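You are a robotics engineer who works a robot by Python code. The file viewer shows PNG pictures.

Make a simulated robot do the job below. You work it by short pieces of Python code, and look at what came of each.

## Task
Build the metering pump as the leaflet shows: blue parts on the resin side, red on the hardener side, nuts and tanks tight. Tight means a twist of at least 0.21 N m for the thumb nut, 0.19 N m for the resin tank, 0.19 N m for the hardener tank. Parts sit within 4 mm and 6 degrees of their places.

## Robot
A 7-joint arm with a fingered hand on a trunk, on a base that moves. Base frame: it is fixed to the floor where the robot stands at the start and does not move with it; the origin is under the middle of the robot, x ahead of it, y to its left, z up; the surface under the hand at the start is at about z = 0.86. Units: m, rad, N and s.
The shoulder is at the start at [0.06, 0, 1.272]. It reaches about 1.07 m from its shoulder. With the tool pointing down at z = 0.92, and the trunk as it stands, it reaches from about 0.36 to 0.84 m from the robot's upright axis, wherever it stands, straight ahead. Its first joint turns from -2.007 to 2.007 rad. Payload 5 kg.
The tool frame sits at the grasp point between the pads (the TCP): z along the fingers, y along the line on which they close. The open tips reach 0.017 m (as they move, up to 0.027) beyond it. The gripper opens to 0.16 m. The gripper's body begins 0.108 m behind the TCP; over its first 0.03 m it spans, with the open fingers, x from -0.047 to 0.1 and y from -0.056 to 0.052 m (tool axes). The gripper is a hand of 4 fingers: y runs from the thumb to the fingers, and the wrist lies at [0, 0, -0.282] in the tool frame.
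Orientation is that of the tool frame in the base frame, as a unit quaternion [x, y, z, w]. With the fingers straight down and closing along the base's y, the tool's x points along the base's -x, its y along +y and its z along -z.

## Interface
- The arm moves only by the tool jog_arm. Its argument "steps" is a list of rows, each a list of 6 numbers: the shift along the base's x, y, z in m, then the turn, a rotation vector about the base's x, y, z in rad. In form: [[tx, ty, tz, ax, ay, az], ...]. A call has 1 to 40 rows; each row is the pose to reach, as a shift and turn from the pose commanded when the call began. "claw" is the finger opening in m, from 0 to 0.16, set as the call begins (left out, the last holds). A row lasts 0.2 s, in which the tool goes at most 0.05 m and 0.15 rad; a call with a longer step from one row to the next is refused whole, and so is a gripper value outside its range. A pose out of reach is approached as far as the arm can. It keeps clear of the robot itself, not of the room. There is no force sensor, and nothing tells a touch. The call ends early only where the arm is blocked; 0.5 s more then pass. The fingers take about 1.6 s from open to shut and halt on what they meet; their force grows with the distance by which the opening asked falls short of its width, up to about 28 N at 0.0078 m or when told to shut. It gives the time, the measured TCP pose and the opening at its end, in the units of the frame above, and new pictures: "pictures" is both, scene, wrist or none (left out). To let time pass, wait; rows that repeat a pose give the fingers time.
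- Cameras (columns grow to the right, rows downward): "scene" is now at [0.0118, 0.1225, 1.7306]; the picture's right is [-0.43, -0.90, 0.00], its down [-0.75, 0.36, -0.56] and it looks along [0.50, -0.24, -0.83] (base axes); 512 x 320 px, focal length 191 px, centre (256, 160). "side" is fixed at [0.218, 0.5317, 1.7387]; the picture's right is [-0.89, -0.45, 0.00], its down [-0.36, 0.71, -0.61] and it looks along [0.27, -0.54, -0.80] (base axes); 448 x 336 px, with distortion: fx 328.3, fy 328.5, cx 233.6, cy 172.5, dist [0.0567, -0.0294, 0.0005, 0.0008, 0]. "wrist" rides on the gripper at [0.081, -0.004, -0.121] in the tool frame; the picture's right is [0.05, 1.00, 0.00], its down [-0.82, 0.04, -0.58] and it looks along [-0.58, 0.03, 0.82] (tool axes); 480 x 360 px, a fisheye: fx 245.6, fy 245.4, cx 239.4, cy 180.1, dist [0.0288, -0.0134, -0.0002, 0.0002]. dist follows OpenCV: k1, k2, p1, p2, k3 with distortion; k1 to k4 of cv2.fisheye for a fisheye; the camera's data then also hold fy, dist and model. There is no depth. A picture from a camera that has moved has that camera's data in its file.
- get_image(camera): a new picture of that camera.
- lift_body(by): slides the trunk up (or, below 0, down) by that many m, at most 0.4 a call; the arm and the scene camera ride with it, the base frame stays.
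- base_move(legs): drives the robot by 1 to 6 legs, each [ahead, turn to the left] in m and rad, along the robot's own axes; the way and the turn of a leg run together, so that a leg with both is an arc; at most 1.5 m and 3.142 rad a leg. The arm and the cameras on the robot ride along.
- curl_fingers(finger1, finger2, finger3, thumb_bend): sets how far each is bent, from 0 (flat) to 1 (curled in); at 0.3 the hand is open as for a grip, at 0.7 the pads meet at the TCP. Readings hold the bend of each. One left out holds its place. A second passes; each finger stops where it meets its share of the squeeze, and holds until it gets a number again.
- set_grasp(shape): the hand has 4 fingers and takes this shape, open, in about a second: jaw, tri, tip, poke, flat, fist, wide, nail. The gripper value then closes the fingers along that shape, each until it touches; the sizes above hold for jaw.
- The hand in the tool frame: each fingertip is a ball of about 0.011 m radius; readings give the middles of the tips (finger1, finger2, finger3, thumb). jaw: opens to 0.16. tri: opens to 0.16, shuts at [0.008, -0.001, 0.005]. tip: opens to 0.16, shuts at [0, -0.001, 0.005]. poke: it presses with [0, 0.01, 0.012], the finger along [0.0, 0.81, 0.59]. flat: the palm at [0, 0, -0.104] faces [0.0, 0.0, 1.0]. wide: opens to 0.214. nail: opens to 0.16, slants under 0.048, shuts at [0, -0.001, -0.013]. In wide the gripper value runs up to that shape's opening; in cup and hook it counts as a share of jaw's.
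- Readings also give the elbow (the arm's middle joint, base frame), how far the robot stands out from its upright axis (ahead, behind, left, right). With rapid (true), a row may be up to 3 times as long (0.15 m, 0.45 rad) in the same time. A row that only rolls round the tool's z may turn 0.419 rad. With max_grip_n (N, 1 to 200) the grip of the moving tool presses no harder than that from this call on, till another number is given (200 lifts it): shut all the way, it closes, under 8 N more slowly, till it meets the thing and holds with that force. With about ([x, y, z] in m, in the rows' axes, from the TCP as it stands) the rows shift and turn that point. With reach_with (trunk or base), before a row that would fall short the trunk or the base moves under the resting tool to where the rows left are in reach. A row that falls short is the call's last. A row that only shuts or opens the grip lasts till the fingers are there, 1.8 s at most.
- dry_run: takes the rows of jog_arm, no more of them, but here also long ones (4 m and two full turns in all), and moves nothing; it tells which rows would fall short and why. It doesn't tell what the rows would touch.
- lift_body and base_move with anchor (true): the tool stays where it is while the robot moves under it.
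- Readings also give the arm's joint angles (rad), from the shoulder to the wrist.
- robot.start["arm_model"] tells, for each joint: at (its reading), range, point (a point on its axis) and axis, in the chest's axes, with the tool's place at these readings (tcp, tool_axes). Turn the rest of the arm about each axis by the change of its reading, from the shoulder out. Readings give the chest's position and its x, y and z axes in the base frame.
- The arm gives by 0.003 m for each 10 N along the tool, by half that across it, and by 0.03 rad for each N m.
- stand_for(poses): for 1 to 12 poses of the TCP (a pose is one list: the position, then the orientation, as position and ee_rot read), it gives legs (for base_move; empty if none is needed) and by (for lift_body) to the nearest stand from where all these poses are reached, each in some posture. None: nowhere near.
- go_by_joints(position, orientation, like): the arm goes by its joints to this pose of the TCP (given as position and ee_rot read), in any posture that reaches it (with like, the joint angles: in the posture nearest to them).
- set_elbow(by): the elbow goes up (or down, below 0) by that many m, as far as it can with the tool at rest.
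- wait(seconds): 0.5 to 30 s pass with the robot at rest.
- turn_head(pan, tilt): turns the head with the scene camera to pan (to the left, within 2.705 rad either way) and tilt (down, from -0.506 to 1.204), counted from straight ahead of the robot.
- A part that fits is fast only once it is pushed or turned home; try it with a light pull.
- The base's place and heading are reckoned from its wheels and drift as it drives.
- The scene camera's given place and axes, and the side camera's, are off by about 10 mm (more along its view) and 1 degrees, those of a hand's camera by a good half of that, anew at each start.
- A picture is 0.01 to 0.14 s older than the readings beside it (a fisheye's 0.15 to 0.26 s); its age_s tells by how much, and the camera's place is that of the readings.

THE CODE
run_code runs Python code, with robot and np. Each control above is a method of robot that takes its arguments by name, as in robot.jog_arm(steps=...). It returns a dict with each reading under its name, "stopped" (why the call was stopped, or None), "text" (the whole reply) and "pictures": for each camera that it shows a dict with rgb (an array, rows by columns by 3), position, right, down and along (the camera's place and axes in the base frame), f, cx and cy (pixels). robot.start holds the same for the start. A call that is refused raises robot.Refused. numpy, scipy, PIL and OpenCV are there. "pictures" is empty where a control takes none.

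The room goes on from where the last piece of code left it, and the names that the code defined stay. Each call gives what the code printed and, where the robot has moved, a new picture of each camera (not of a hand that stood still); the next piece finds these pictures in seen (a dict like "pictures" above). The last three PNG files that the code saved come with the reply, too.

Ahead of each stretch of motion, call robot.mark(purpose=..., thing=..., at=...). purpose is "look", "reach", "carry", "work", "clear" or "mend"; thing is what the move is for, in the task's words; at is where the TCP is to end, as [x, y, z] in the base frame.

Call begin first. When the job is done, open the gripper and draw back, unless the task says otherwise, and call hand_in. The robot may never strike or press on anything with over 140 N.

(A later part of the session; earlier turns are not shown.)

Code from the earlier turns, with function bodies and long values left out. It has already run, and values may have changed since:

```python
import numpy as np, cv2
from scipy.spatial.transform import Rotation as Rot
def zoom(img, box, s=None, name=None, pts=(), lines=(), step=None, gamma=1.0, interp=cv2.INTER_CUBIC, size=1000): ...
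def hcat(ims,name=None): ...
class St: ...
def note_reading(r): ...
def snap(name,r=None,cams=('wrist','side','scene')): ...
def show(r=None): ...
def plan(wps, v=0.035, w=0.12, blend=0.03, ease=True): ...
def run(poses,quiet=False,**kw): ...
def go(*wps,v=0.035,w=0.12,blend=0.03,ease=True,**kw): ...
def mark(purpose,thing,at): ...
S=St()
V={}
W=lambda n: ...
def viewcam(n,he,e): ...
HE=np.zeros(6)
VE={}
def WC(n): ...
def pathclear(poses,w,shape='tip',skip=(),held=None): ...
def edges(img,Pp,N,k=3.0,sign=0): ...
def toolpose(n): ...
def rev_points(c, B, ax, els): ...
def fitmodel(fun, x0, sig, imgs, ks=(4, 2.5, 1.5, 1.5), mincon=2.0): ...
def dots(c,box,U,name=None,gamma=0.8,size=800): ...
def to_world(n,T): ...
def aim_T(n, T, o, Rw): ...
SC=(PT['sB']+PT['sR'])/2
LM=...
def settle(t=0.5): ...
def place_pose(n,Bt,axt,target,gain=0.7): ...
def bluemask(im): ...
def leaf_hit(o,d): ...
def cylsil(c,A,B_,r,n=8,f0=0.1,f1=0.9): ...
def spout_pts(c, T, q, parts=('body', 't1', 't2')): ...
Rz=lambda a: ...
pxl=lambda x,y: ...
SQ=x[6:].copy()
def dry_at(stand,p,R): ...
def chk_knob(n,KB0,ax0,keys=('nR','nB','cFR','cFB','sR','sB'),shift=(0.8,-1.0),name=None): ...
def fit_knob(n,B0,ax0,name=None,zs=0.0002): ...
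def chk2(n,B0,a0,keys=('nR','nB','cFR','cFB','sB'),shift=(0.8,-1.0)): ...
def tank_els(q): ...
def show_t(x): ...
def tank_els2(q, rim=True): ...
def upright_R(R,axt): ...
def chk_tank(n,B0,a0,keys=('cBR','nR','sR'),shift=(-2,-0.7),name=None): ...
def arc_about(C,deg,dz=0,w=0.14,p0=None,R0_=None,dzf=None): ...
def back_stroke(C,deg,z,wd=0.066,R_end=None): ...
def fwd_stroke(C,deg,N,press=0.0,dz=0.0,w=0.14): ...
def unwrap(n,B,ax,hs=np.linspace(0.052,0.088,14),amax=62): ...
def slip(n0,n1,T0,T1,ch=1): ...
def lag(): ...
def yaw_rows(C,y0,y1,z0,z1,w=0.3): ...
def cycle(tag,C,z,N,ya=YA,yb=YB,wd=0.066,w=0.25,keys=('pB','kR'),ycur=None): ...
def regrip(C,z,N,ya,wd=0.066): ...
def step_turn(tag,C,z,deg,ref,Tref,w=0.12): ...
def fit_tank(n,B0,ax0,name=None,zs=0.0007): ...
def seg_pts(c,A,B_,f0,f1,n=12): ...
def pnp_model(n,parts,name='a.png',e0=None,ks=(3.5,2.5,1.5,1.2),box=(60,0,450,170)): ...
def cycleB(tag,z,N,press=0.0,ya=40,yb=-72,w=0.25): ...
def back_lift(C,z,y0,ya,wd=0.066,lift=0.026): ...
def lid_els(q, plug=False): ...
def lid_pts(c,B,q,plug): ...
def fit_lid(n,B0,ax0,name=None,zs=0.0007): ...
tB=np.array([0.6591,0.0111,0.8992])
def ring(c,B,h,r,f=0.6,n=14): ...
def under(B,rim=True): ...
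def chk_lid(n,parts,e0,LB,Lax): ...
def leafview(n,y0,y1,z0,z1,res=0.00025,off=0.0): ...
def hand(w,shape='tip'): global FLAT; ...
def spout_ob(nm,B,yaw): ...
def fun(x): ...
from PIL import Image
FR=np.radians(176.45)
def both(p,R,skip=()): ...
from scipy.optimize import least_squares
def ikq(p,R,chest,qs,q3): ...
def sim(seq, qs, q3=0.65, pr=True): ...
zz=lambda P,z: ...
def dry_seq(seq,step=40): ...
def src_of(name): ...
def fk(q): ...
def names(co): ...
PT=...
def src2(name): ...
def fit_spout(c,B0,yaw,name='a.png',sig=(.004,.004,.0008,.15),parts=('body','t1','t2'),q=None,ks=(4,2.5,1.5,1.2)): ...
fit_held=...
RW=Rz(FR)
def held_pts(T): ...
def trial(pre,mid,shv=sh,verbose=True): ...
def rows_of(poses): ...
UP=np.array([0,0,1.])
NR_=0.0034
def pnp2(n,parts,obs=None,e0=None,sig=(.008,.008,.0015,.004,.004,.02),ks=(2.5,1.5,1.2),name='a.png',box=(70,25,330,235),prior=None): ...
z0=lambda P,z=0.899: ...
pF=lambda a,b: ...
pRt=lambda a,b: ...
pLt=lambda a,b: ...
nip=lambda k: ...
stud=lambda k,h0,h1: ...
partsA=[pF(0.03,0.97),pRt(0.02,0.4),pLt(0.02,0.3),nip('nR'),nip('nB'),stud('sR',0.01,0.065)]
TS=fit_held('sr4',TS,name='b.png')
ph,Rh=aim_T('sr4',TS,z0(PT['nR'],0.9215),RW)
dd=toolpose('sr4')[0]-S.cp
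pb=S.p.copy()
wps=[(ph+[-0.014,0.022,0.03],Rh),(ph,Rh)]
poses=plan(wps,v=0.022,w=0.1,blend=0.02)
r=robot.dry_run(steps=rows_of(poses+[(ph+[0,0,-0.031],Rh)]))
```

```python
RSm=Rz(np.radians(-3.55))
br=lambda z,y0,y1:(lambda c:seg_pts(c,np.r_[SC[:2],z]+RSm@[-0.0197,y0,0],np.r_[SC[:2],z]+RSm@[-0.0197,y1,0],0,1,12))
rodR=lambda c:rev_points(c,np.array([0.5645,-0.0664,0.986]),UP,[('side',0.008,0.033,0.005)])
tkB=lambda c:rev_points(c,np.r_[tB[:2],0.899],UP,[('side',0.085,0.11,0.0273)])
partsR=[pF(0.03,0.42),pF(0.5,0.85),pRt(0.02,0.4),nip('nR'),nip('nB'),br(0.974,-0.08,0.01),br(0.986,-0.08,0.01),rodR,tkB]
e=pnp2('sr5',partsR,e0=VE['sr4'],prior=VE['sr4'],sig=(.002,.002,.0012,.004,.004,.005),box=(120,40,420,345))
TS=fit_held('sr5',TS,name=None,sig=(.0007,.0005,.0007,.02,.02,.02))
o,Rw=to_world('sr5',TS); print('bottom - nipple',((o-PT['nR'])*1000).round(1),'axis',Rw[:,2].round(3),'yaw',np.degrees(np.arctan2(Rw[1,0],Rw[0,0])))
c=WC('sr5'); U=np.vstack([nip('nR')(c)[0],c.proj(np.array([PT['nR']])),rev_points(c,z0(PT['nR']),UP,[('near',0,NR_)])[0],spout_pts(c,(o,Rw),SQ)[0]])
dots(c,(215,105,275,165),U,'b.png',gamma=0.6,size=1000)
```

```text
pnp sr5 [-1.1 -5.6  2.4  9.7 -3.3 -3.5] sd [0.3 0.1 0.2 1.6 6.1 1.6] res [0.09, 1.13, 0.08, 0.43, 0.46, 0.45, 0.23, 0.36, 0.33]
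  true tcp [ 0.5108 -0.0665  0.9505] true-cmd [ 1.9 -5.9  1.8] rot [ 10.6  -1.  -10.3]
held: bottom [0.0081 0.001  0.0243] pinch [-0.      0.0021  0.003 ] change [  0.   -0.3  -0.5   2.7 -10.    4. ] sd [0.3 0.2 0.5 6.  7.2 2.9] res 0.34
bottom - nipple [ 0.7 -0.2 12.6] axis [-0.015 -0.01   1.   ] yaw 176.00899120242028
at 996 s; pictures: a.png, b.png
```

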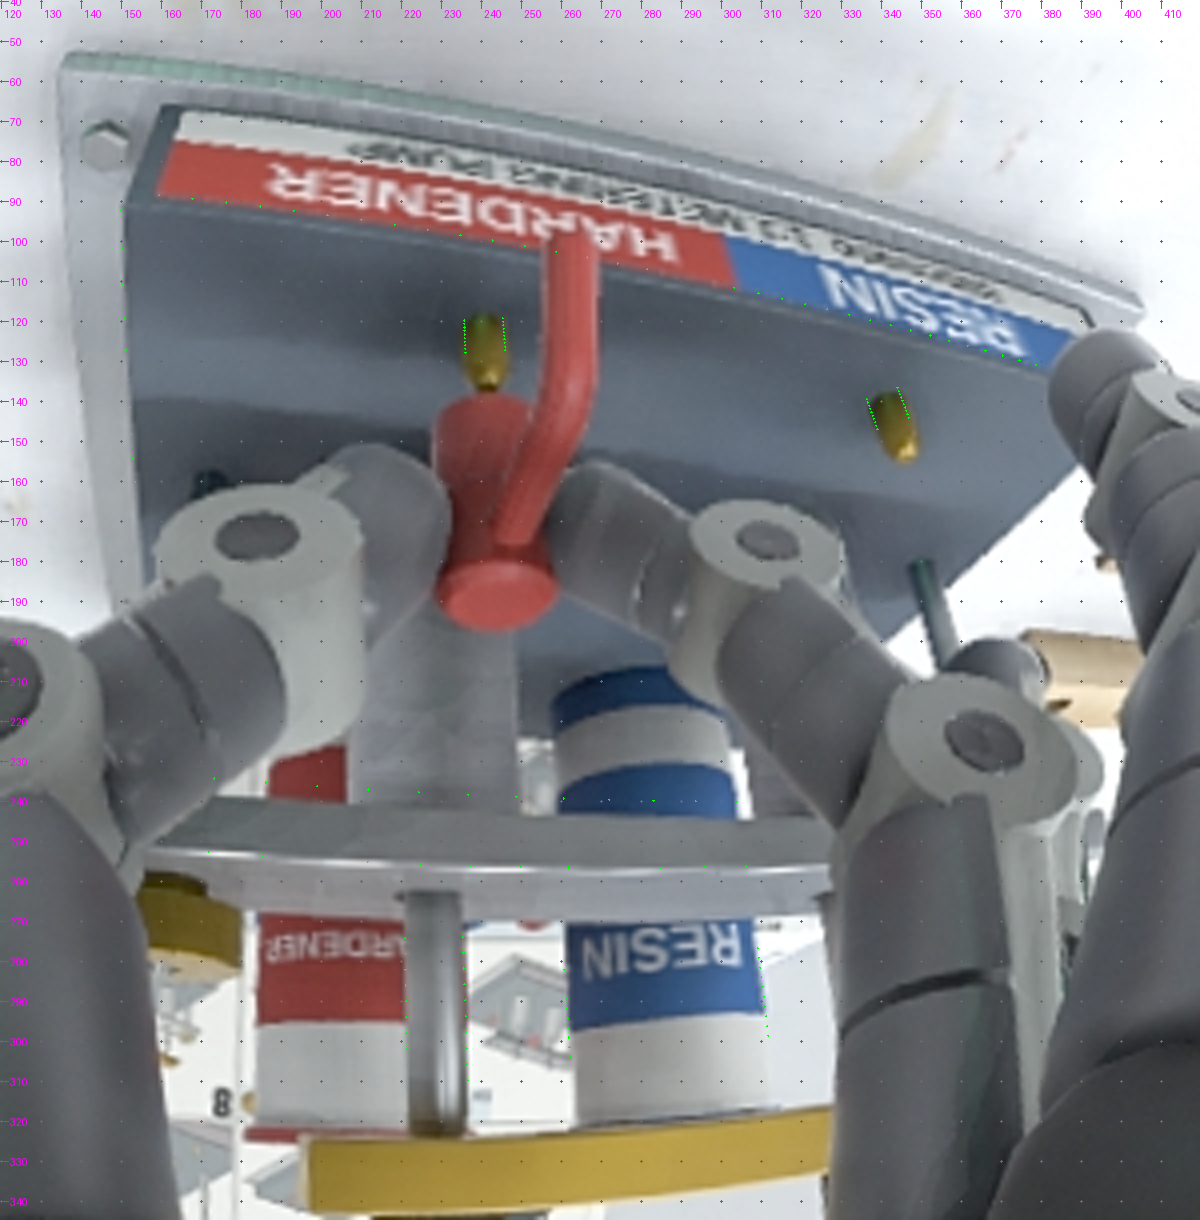

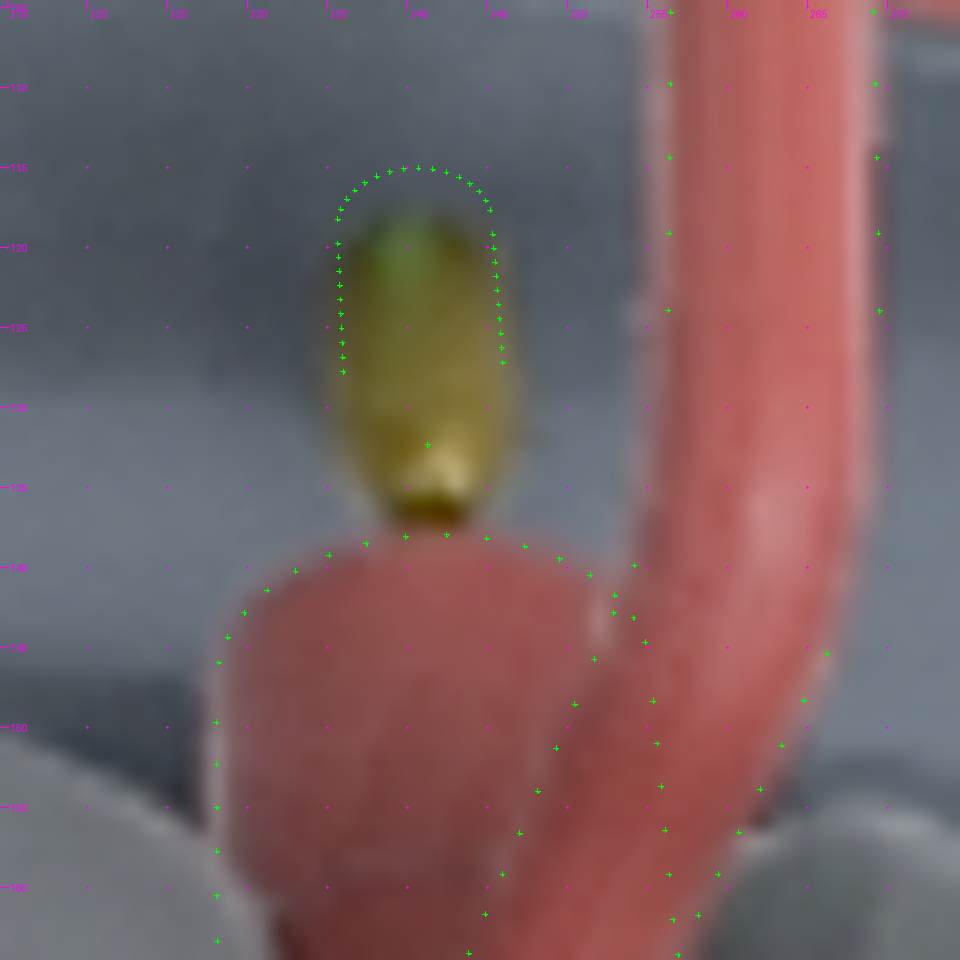

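```python
c=WC('sr5')
hcat([zoom(c,(135,70,185,120),10,gamma=0.6,step=10),zoom(c,(320,125,370,175),10,gamma=0.6,step=10)],'a.png')
zoom(c,(190,225,270,285),12,'b.png',gamma=0.8,step=5)
```

```text
at 996 s; pictures: a.png, b.png
```

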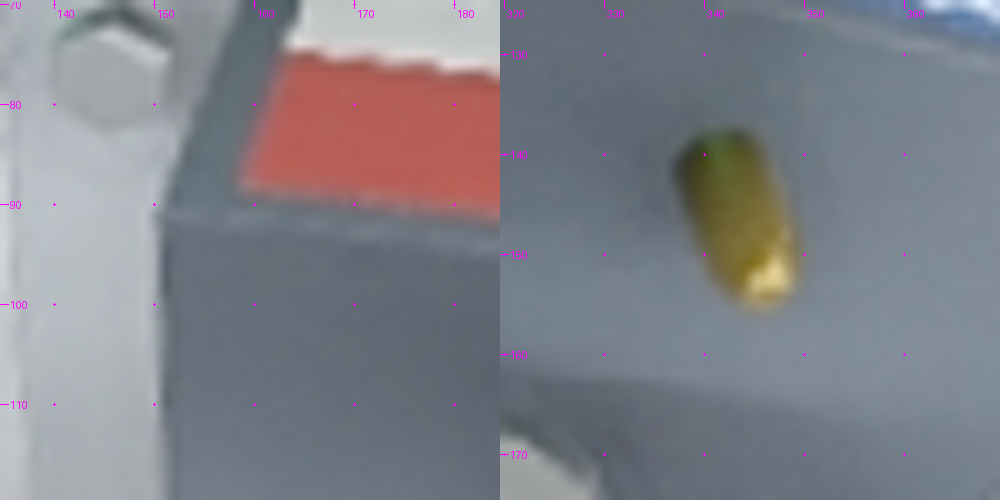

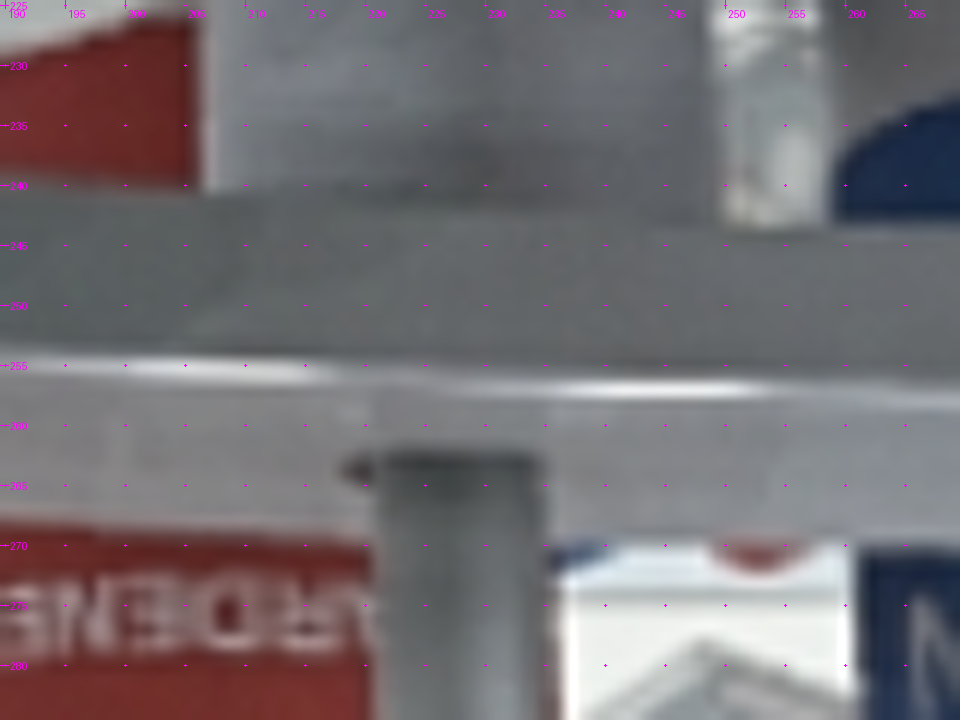

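```python
B0_,B1_=LM[5][0],LM[6][0]
br=lambda z,a,b:(lambda c:seg_pts(c,z0(B0_,z),z0(B1_,z),a,b,12))
nipf=lambda k:(lambda c:rev_points(c,z0(PT[k]),UP,[('side',0.001,0.009,NR_),('near',0,NR_)]))
lab=lambda a,b:(lambda c:seg_pts(c,PT['cFR']-[0.0003,0,0.002],PT['cFB']-[0.0003,0,0.002],a,b,14))
def linefit(n,pts,lines,prior,sig):
    def f(e):
        c=viewcam(n,HE,e); r=[(e-prior)/sig]
        for X,u in pts: r.append((c.proj(np.array(X))-u)/0.5)
        for (A_,B_),u in lines:
            U=c.proj(A_+(B_-A_)*np.linspace(0,1,400)[:,None]); i=np.argmin(np.linalg.norm(U-u,axis=1)); i=min(max(i,1),398); t=U[i+1]-U[i-1]; t/=np.linalg.norm(t); r.append([((U[i]-u)@[t[1],-t[0]])/0.4])
        return np.concatenate(r)
    s=least_squares(f,prior,x_scale=0.002); print(np.round(s.x*1000,1),np.round(s.fun[6:]*0.45,1)); return s.x
cpos=WC('sr5').pos; near=lambda k:z0(PT[k])+NR_*np.r_[(cpos-PT[k])[:2]/np.linalg.norm((cpos-PT[k])[:2]),0]
Fe=(PT['cFR'],PT['cFB']); bl=(z0(B0_,0.975),z0(B1_,0.975)); bu=(B0_,B1_)
e=linefit('sr5',[(PT['cFR'],(150.5,91.2)),(near('nR'),(240.3,117.7)),(near('nB'),(340.3,137.7))],[(Fe,(184,94.3)),(Fe,(369,131.3)),(bl,(200,240.3)),(bl,(265,243.4)),(bu,(200,255.2)),(bu,(250,257.0)),((PT['cFR'],PT['cBR']),(151.3,115))],VE['sr4'],np.array([.002,.002,.0012,.004,.004,.005]))
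partsR=[lab(0.06,0.38),lab(0.55,0.8),pRt(0.02,0.4),nipf('nR'),nipf('nB'),br(0.975,0.14,0.22),br(0.975,0.42,0.6),rodR,tkB]
e=pnp2('sr5',partsR,obs={'cFR':(150.5,91.2)},e0=e,prior=VE['sr4'],sig=(.002,.002,.0012,.004,.004,.005),box=(120,40,420,345),ks=(1.5,1.2,1.2))
o,Rw=to_world('sr5',TS); print('bottom - nipple',((o-PT['nR'])*1000).round(1),'axis',Rw[:,2].round(3),'yaw',np.degrees(np.arctan2(Rw[1,0],Rw[0,0])))
c=WC('sr5'); U=np.vstack([nipf('nR')(c)[0],c.proj(np.array([PT['nR']])),spout_pts(c,(o,Rw),SQ)[0]])
dots(c,(215,105,275,165),U,'b.png',gamma=0.6,size=1000)
```

```text
[-2.8 -5.6  1.3 -1.8 -1.1 -9.5] [ 0.1 -0.6  0.2  0.3 -0.8  0.   0.1  0.3  0.2 -0.3  0.  -0.6  0.2]
pnp sr5 [-1.9 -5.8  1.1  4.3 -0.2 -5.4] sd [0.2 0.1 0.1 1.5 3.6 1.6] res [0.08, 1.17, 0.3, 0.44, 0.64, 0.25, 0.25, 0.34, 0.32]
  true tcp [ 0.5101 -0.0667  0.9492] true-cmd [ 1.1 -6.1  0.5] rot [  5.1   2.1 -12.2]
bottom - nipple [-0.1 -0.5 11.2] axis [-0.012 -0.005  1.   ] yaw 175.9045443393375
at 996 s; pictures: a.png, b.png
```

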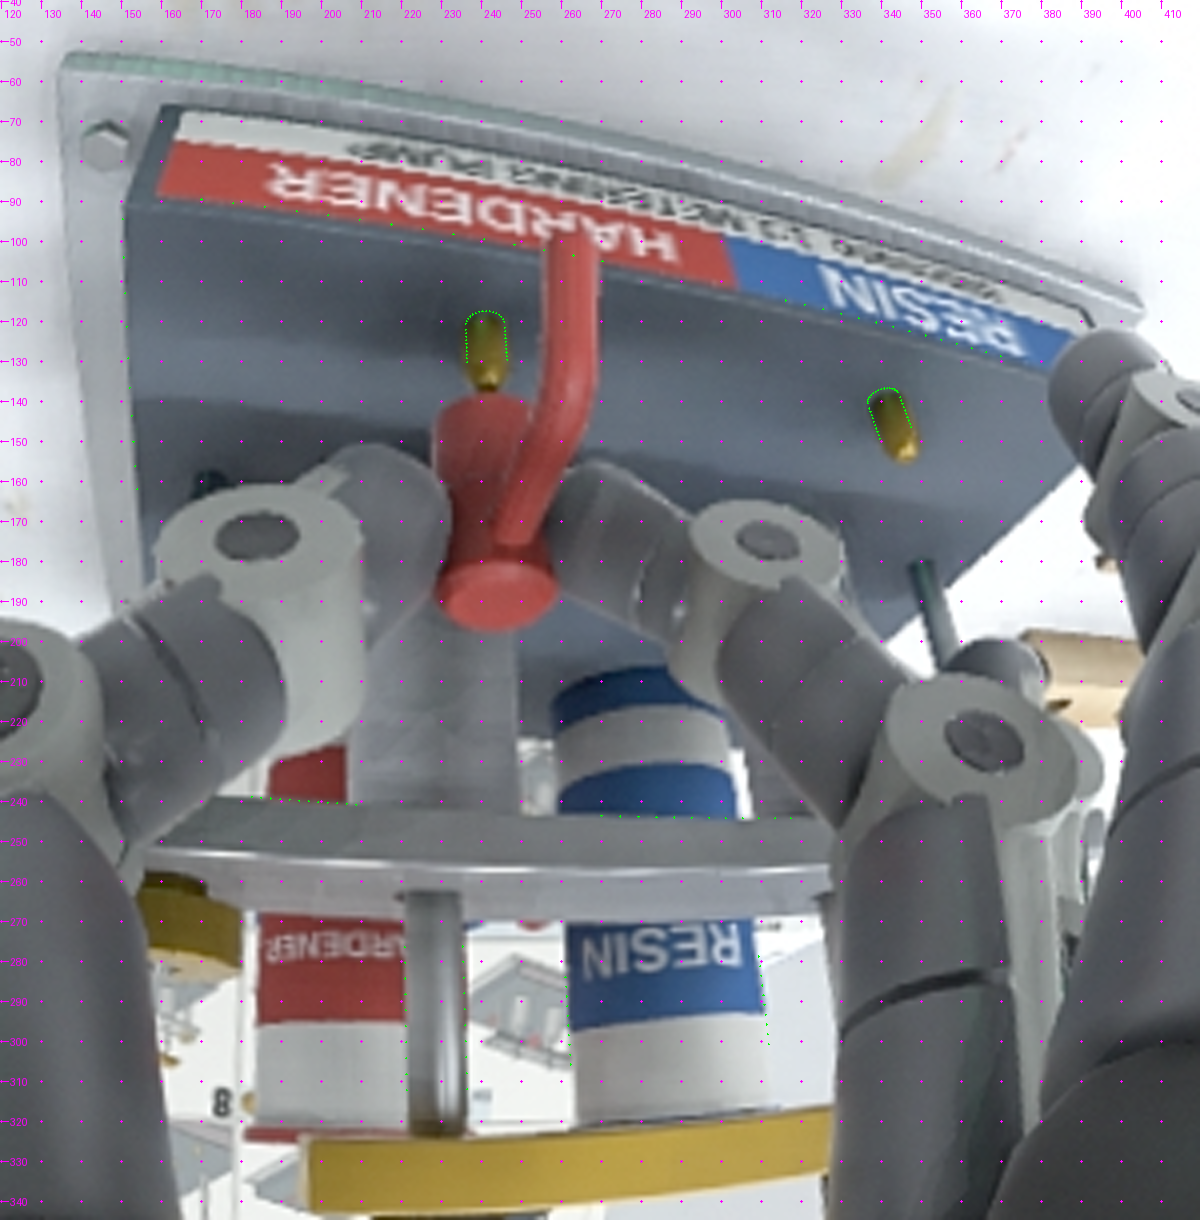

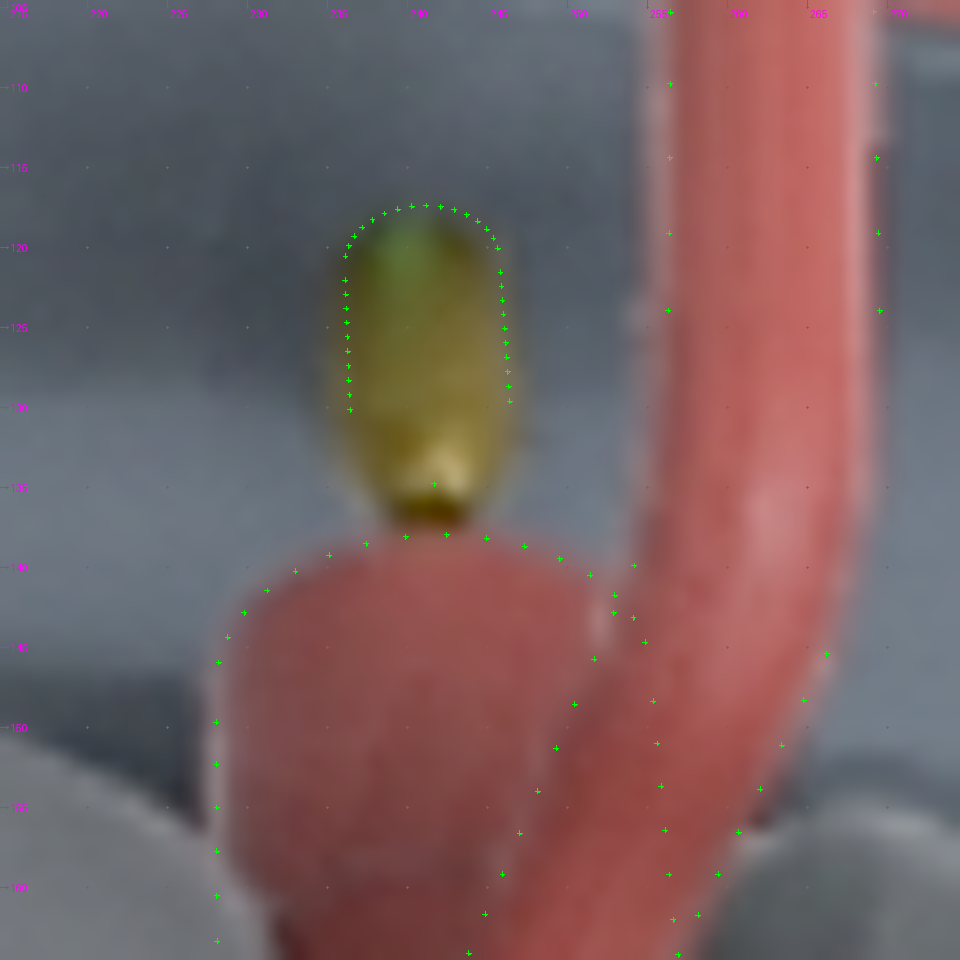

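```python
dR=Rot.from_rotvec([0,0.006,0.007]); piv=S.cp+S.cR.apply(TS[0])
p1=piv+[0.0003,0.0002,-0.0078]-(dR*S.cR).apply(TS[0])
go((p1,dR*S.cR),v=0.004); settle(); snap('sr6')
def chk_sp(n,prev,parts,T,key='nR',obs=None,name='b.png'):
    e=pnp2(n,parts,obs=obs,e0=VE[prev],prior=VE[prev],sig=(.001,.001,.0008,.003,.003,.003),name='a.png',box=(120,40,420,345),ks=(2,1.5,1.2))
    T=fit_held(n,T,name=None,sig=(.0004,.0005,.0004,.02,.02,.02),ks=(2.5,1.5,1.2))
    o,Rw=to_world(n,T); print('bottom - nipple foot',((o-z0(PT[key]))*1000).round(1),'axis',Rw[:,2].round(3),'yaw %.1f'%np.degrees(np.arctan2(Rw[1,0],Rw[0,0])))
    c=WC(n); U=np.vstack([nipf(key)(c)[0],spout_pts(c,(o,Rw),SQ)[0]])
    dots(c,(200,85,290,205),U,name,gamma=0.6,size=1000)
    return T
partsR=[lab(0.06,0.38),lab(0.55,0.75),pRt(0.02,0.3),nipf('nR'),nipf('nB'),br(0.975,0.17,0.22),br(0.975,0.42,0.55),rodR,tkB]
TS=chk_sp('sr6','sr5',partsR,TS)
```

```text
t=997.2 stop None p [ 0.5097 -0.0606  0.9399] err mm [ 0.3 -0.2 -1. ] rot err mrad [ 2.8  4.3 -6.1] w 0.013 bend [0.28, 0.67, 0.28, 0.67]
   tips [[0.0302, 0.0937, 0.0046], [0.0001, 0.0164, 0.0063], [-0.0302, 0.0944, 0.0037], [0.0002, -0.0176, 0.0032]] J [-0.569, 0.78, 0.375, 2.501, -2.505, 0.724, 1.239] chest [0.1852, -0.329, 1.3352]
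pnp sr6 [-2.  -4.4  0.9  1.7 -3.8 -6.5] sd [0.2 0.1 0.2 1.5 6.3 1.5] res [0.07, 0.71, 0.38, 0.54, 0.44, 0.27, 0.1, 0.28, 0.36]
  true tcp [ 0.5098 -0.0666  0.9412] true-cmd [ 0.4 -6.2  0.3] rot [  6.1   1.9 -11.6]
held: bottom [0.0083 0.0012 0.0244] pinch [-0.      0.0022  0.0031] change [ 0.2  0.2  0.1 -4.8  5.8 -3.5] sd [0.2 0.1 0.3 5.1 6.7 3.5] res 0.35
bottom - nipple foot [-0.7 -0.2 16.6] axis [-0.    -0.008  1.   ] yaw 176.6
at 998 s; pictures: scene, wrist, side, a.png, b.png
```

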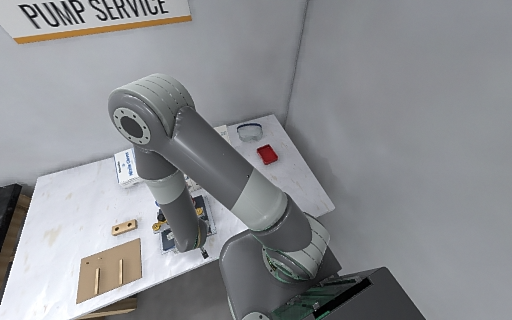

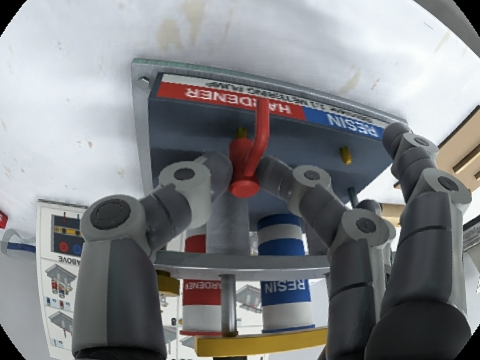

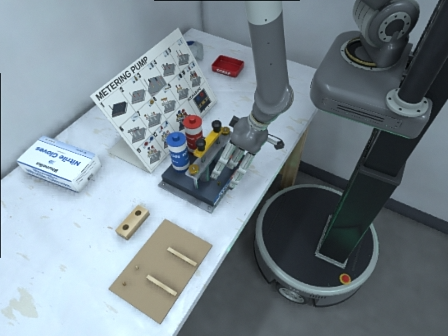

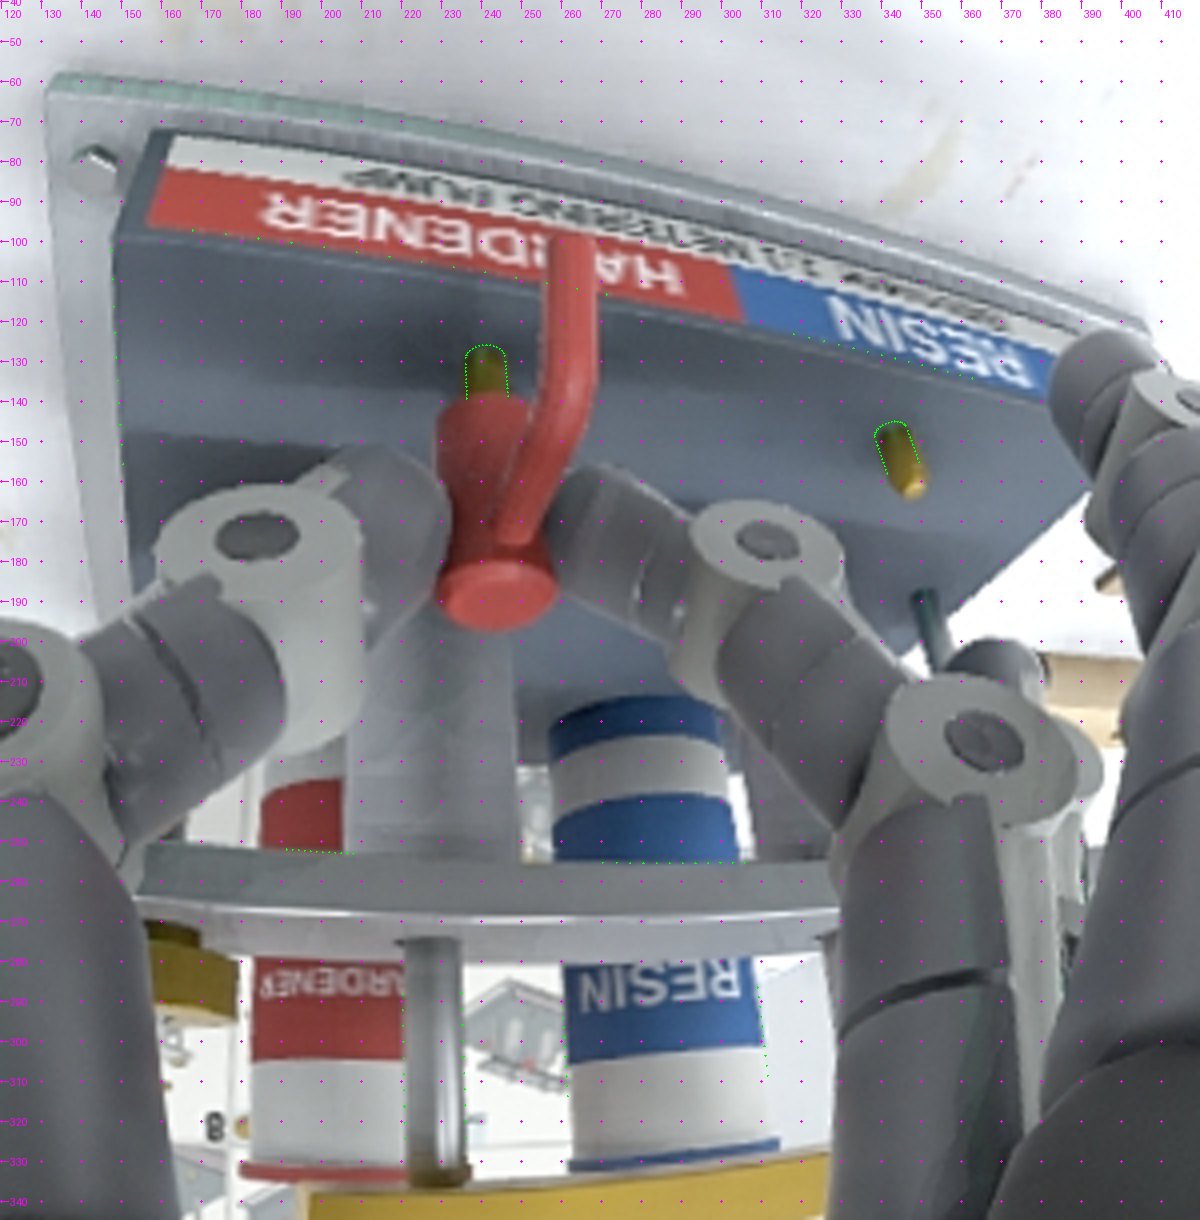

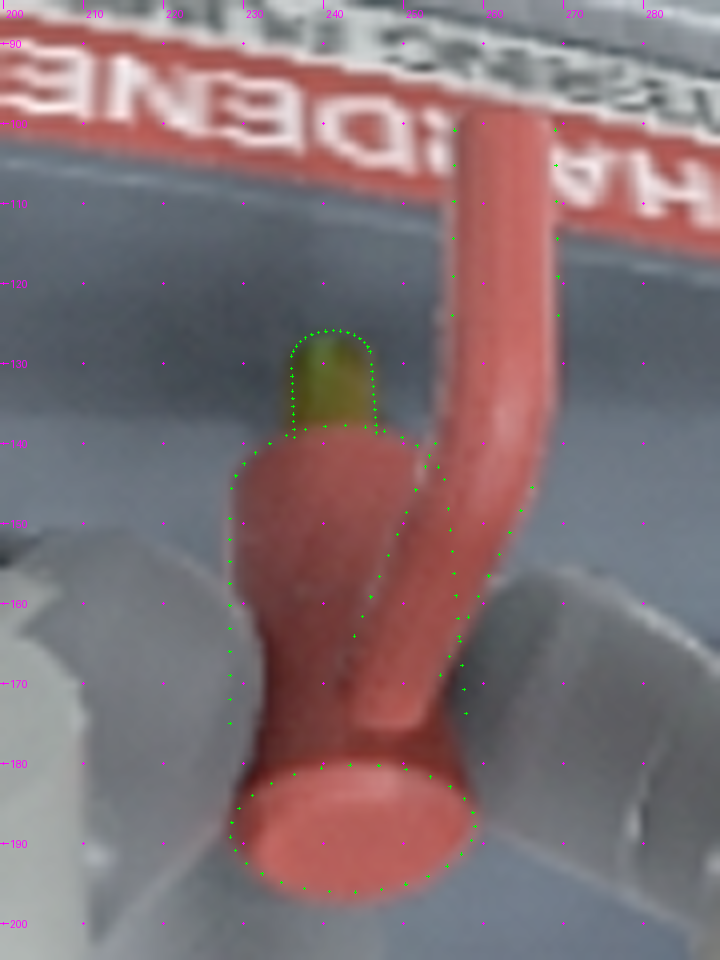

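```python
mark('work','red spout',S.cp+[0.0008,0,-0.017])
d=np.array([0.0009,0,0])
go((S.cp+d+[0,0,-0.001],None),(S.cp+d+[0,0,-0.0115],None),v=0.0025,blend=0.001); settle(); snap('sr7')
partsR=[lab(0.06,0.38),lab(0.55,0.7),pRt(0.02,0.22),nipf('nB'),br(0.975,0.17,0.22),br(0.975,0.42,0.55),rodR,tkB]
TS7=chk_sp('sr7','sr6',partsR,TS)
```

```text
t=999.2 stop None p [ 0.5098 -0.0622  0.9277] err mm [-0.5 -1.8 -1.7] rot err mrad [ 4.7  4.5 -5.7] w 0.013 bend [0.28, 0.67, 0.28, 0.67]
   tips [[0.0302, 0.0937, 0.0046], [0.0001, 0.0164, 0.0063], [-0.0302, 0.0944, 0.0037], [0.0002, -0.0176, 0.0032]] J [-0.565, 0.824, 0.372, 2.487, -2.543, 0.752, 1.25] chest [0.1848, -0.3292, 1.3352]
pnp sr7 [-1.4 -6.1  0.8  1.7 -6.  -6.3] sd [0.2 0.1 0.2 1.4 4.1 1.5] res [0.16, 0.24, 0.46, 0.56, 0.36, 0.43, 0.23, 0.34]
  true tcp [ 0.5097 -0.0671  0.9292] true-cmd [-0.6 -6.6 -0.2] rot [  5.6  -1.3 -11.5]
held: bottom [0.0097 0.0014 0.0224] pinch [0.0012 0.0021 0.0012] change [  1.4   0.2  -2.  -13.2   9.8   1.6] sd [0.3 0.1 0.6 5.4 7.5 3.4] res 0.37
bottom - nipple foot [-2.8 -0.9  6. ] axis [ 0.008 -0.019  1.   ] yaw 176.9
at 1000 s; pictures: scene, wrist, side, a.png, b.png
```

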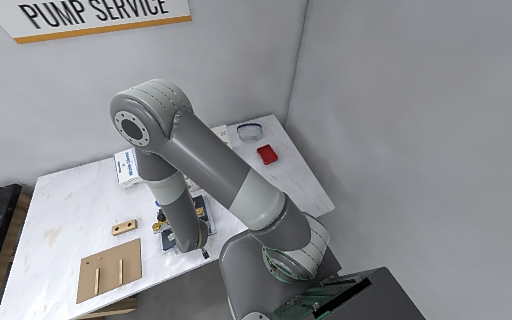

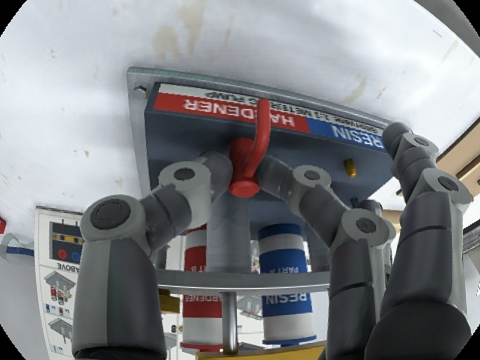

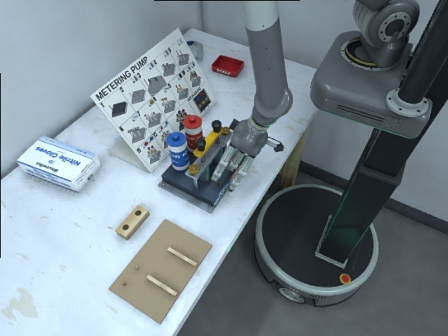

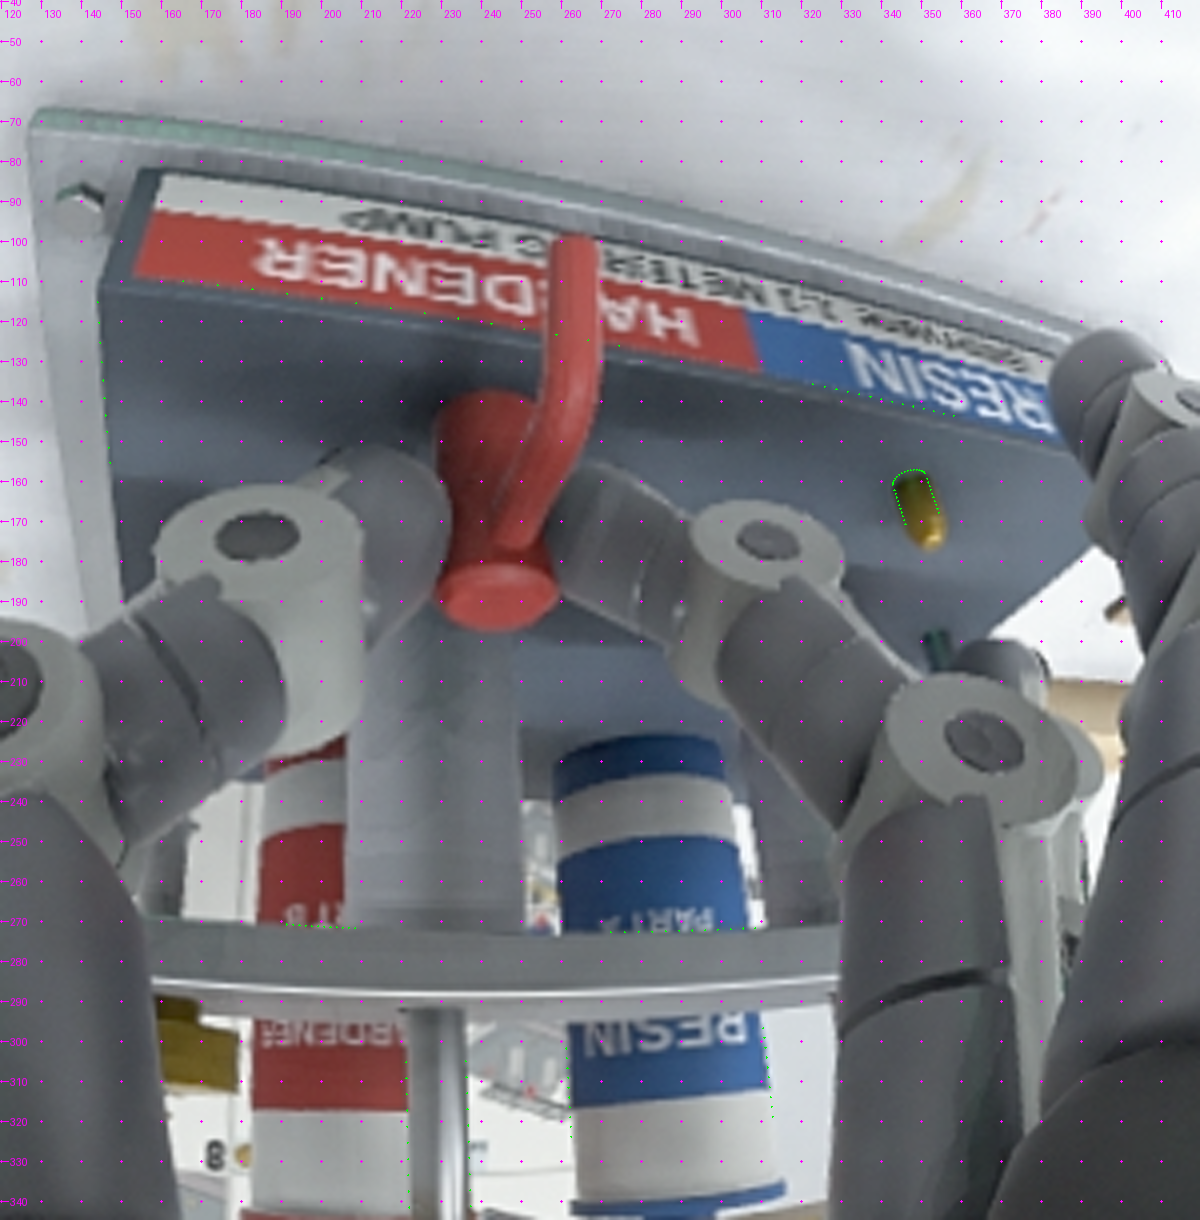

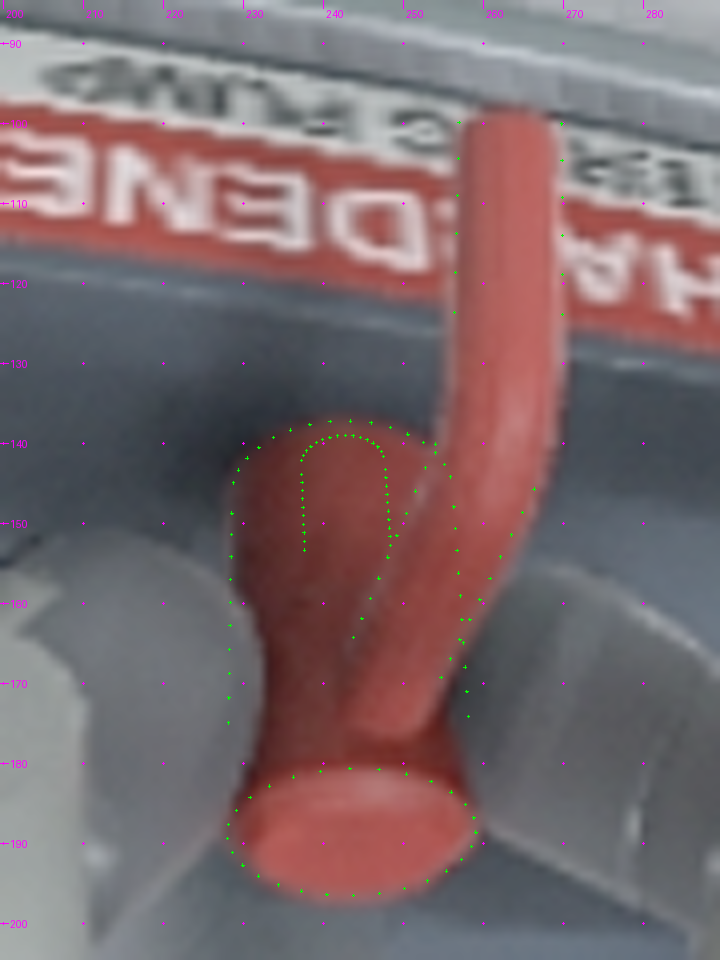

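```python
zc=S.cp[2]-0.0047
go((S.cp+[0.0005,0.0003,-0.0107],None),v=0.0025,max_grip_n=28); settle(); snap('sr8')
partsR=[lab(0.06,0.38),lab(0.55,0.68),pRt(0.02,0.18),nipf('nB'),br(0.975,0.17,0.22),br(0.975,0.42,0.55),rodR,tkB]
def chk2(n,prev,parts,T,key='nR',name='b.png',e0=None):
    e0=VE[prev] if e0 is None else e0
    e=pnp2(n,parts,e0=e0,prior=VE[prev],sig=(.0015,.0015,.001,.004,.004,.004),name='a.png',box=(120,40,420,345),ks=(2.5,1.5,1.2))
    c=WC(n); fun=lambda x:[spout_pts(c,(z0(PT[key],0.899+x[0])+[x[2],x[3],0],Rz(x[1])),SQ)]
    o,Rw=to_world(n,T); print('by old in-hand pose: bottom - foot',((o-z0(PT[key]))*1000).round(1))
    x,sdv,tg,res=fitmodel(fun,[max(o[2]-0.899,0),FR,0,0],[.003,.05,.0002,.0004],[c.rgb],ks=(3,2,1.5,1.2)); print('on the nipple: gap %.1f mm, yaw %.1f, res %.2f'%(x[0]*1000,np.degrees(x[1]),res),(x[2:]*1000).round(1))
    U=fun(x)[0][0]; dots(c,(U[:,0].min()-14,U[:,1].min()-14,U[:,0].max()+14,U[:,1].max()+8),U,name,gamma=0.6,size=1000)
    return x
x=chk2('sr8','sr7',partsR,TS)
```

```text
t=1001.4 stop None p [ 0.5116 -0.0614  0.9242] err mm [ 0.8 -1.3  5.5] rot err mrad [ 7.2 -1.6 -5.4] w 0.0144 bend [0.28, 0.67, 0.28, 0.67]
   tips [[0.0302, 0.0937, 0.0046], [0.0009, 0.0172, 0.0047], [-0.0302, 0.0944, 0.0037], [0.0, -0.0167, 0.0033]] J [-0.564, 0.841, 0.372, 2.484, -2.56, 0.771, 1.255] chest [0.1839, -0.3306, 1.3353]
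pnp sr8 [-2.1 -5.  -0.   3.7 -8.1 -6.2] sd [0.2 0.1 0.1 1.4 3.9 1.6] res [0.13, 0.19, 0.26, 0.54, 0.14, 0.12, 0.24, 0.41]
  true tcp [ 0.5095 -0.0676  0.9251] true-cmd [-1.3 -7.5  6.3] rot [  9.   -7.9 -11.3]
by old in-hand pose: bottom - foot [-0.7 -1.2  0.5]
on the nipple: gap 2.2 mm, yaw 177.2, res 0.44 [-1.5 -0.6]
at 1002 s; pictures: scene, wrist, side, a.png, b.png
```

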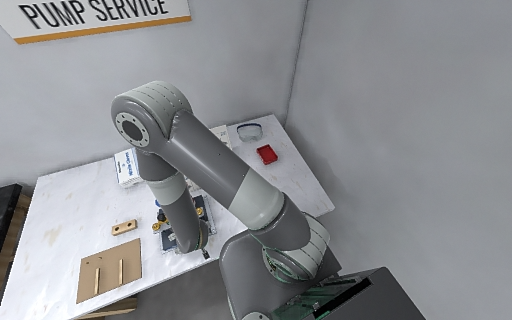

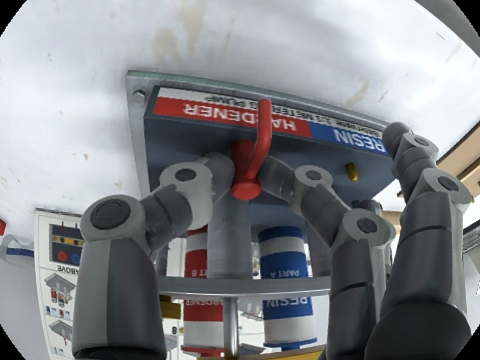

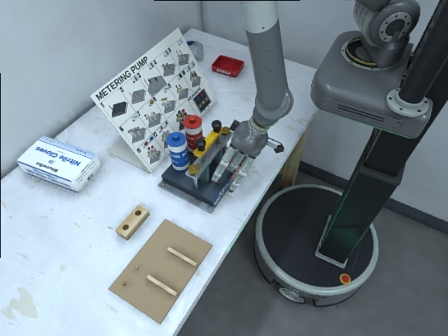

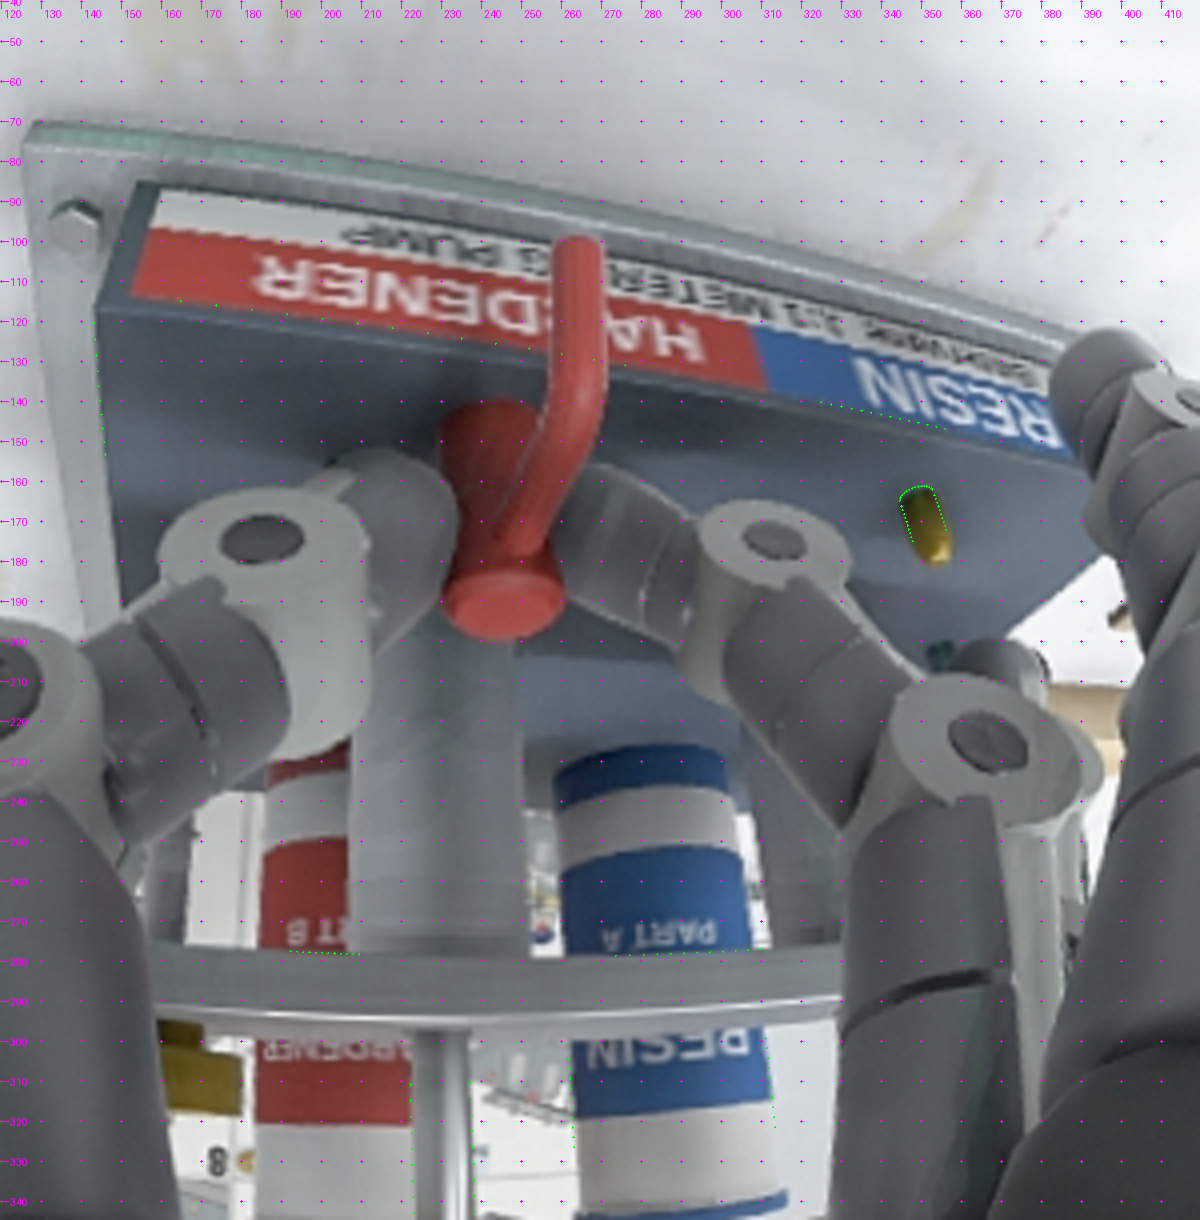

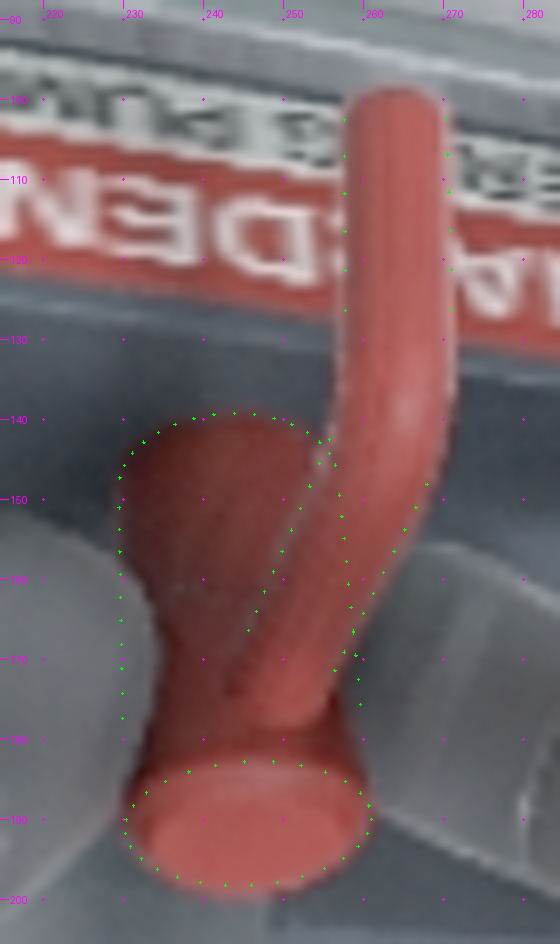

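```python
z8=S.cp[2]
go((np.r_[S.cp[:2]+[0.0003,0.0004],0.9292],None),v=0.003); settle(); snap('sr9')
x=chk2('sr9','sr7',partsR,TS)
```

```text
t=1003.3 stop None p [ 0.5112 -0.0611  0.9275] err mm [ 0.1 -1.4 -1.7] rot err mrad [ 4.2  6.4 -3.7] w 0.0141 bend [0.28, 0.67, 0.28, 0.67]
   tips [[0.0302, 0.0937, 0.0046], [0.0009, 0.0172, 0.0047], [-0.0302, 0.0944, 0.0037], [0.0001, -0.0174, 0.0031]] J [-0.574, 0.82, 0.361, 2.487, -2.545, 0.744, 1.26] chest [0.1847, -0.3286, 1.334]
pnp sr9 [ -2.4  -5.8   1.3   2.9 -10.4  -6.7] sd [0.2 0.1 0.2 1.4 6.1 1.6] res [0.06, 0.21, 0.28, 0.62, 0.26, 0.45, 0.16, 0.4]
  true tcp [ 0.5104 -0.0672  0.9281] true-cmd [-0.7 -7.4 -1.1] rot [  5.9  -5.3 -10.7]
by old in-hand pose: bottom - foot [ 0.  -0.8  3.5]
on the nipple: gap 5.8 mm, yaw 176.7, res 0.31 [-2.8 -1. ]
at 1004 s; pictures: scene, wrist, side, a.png, b.png
```

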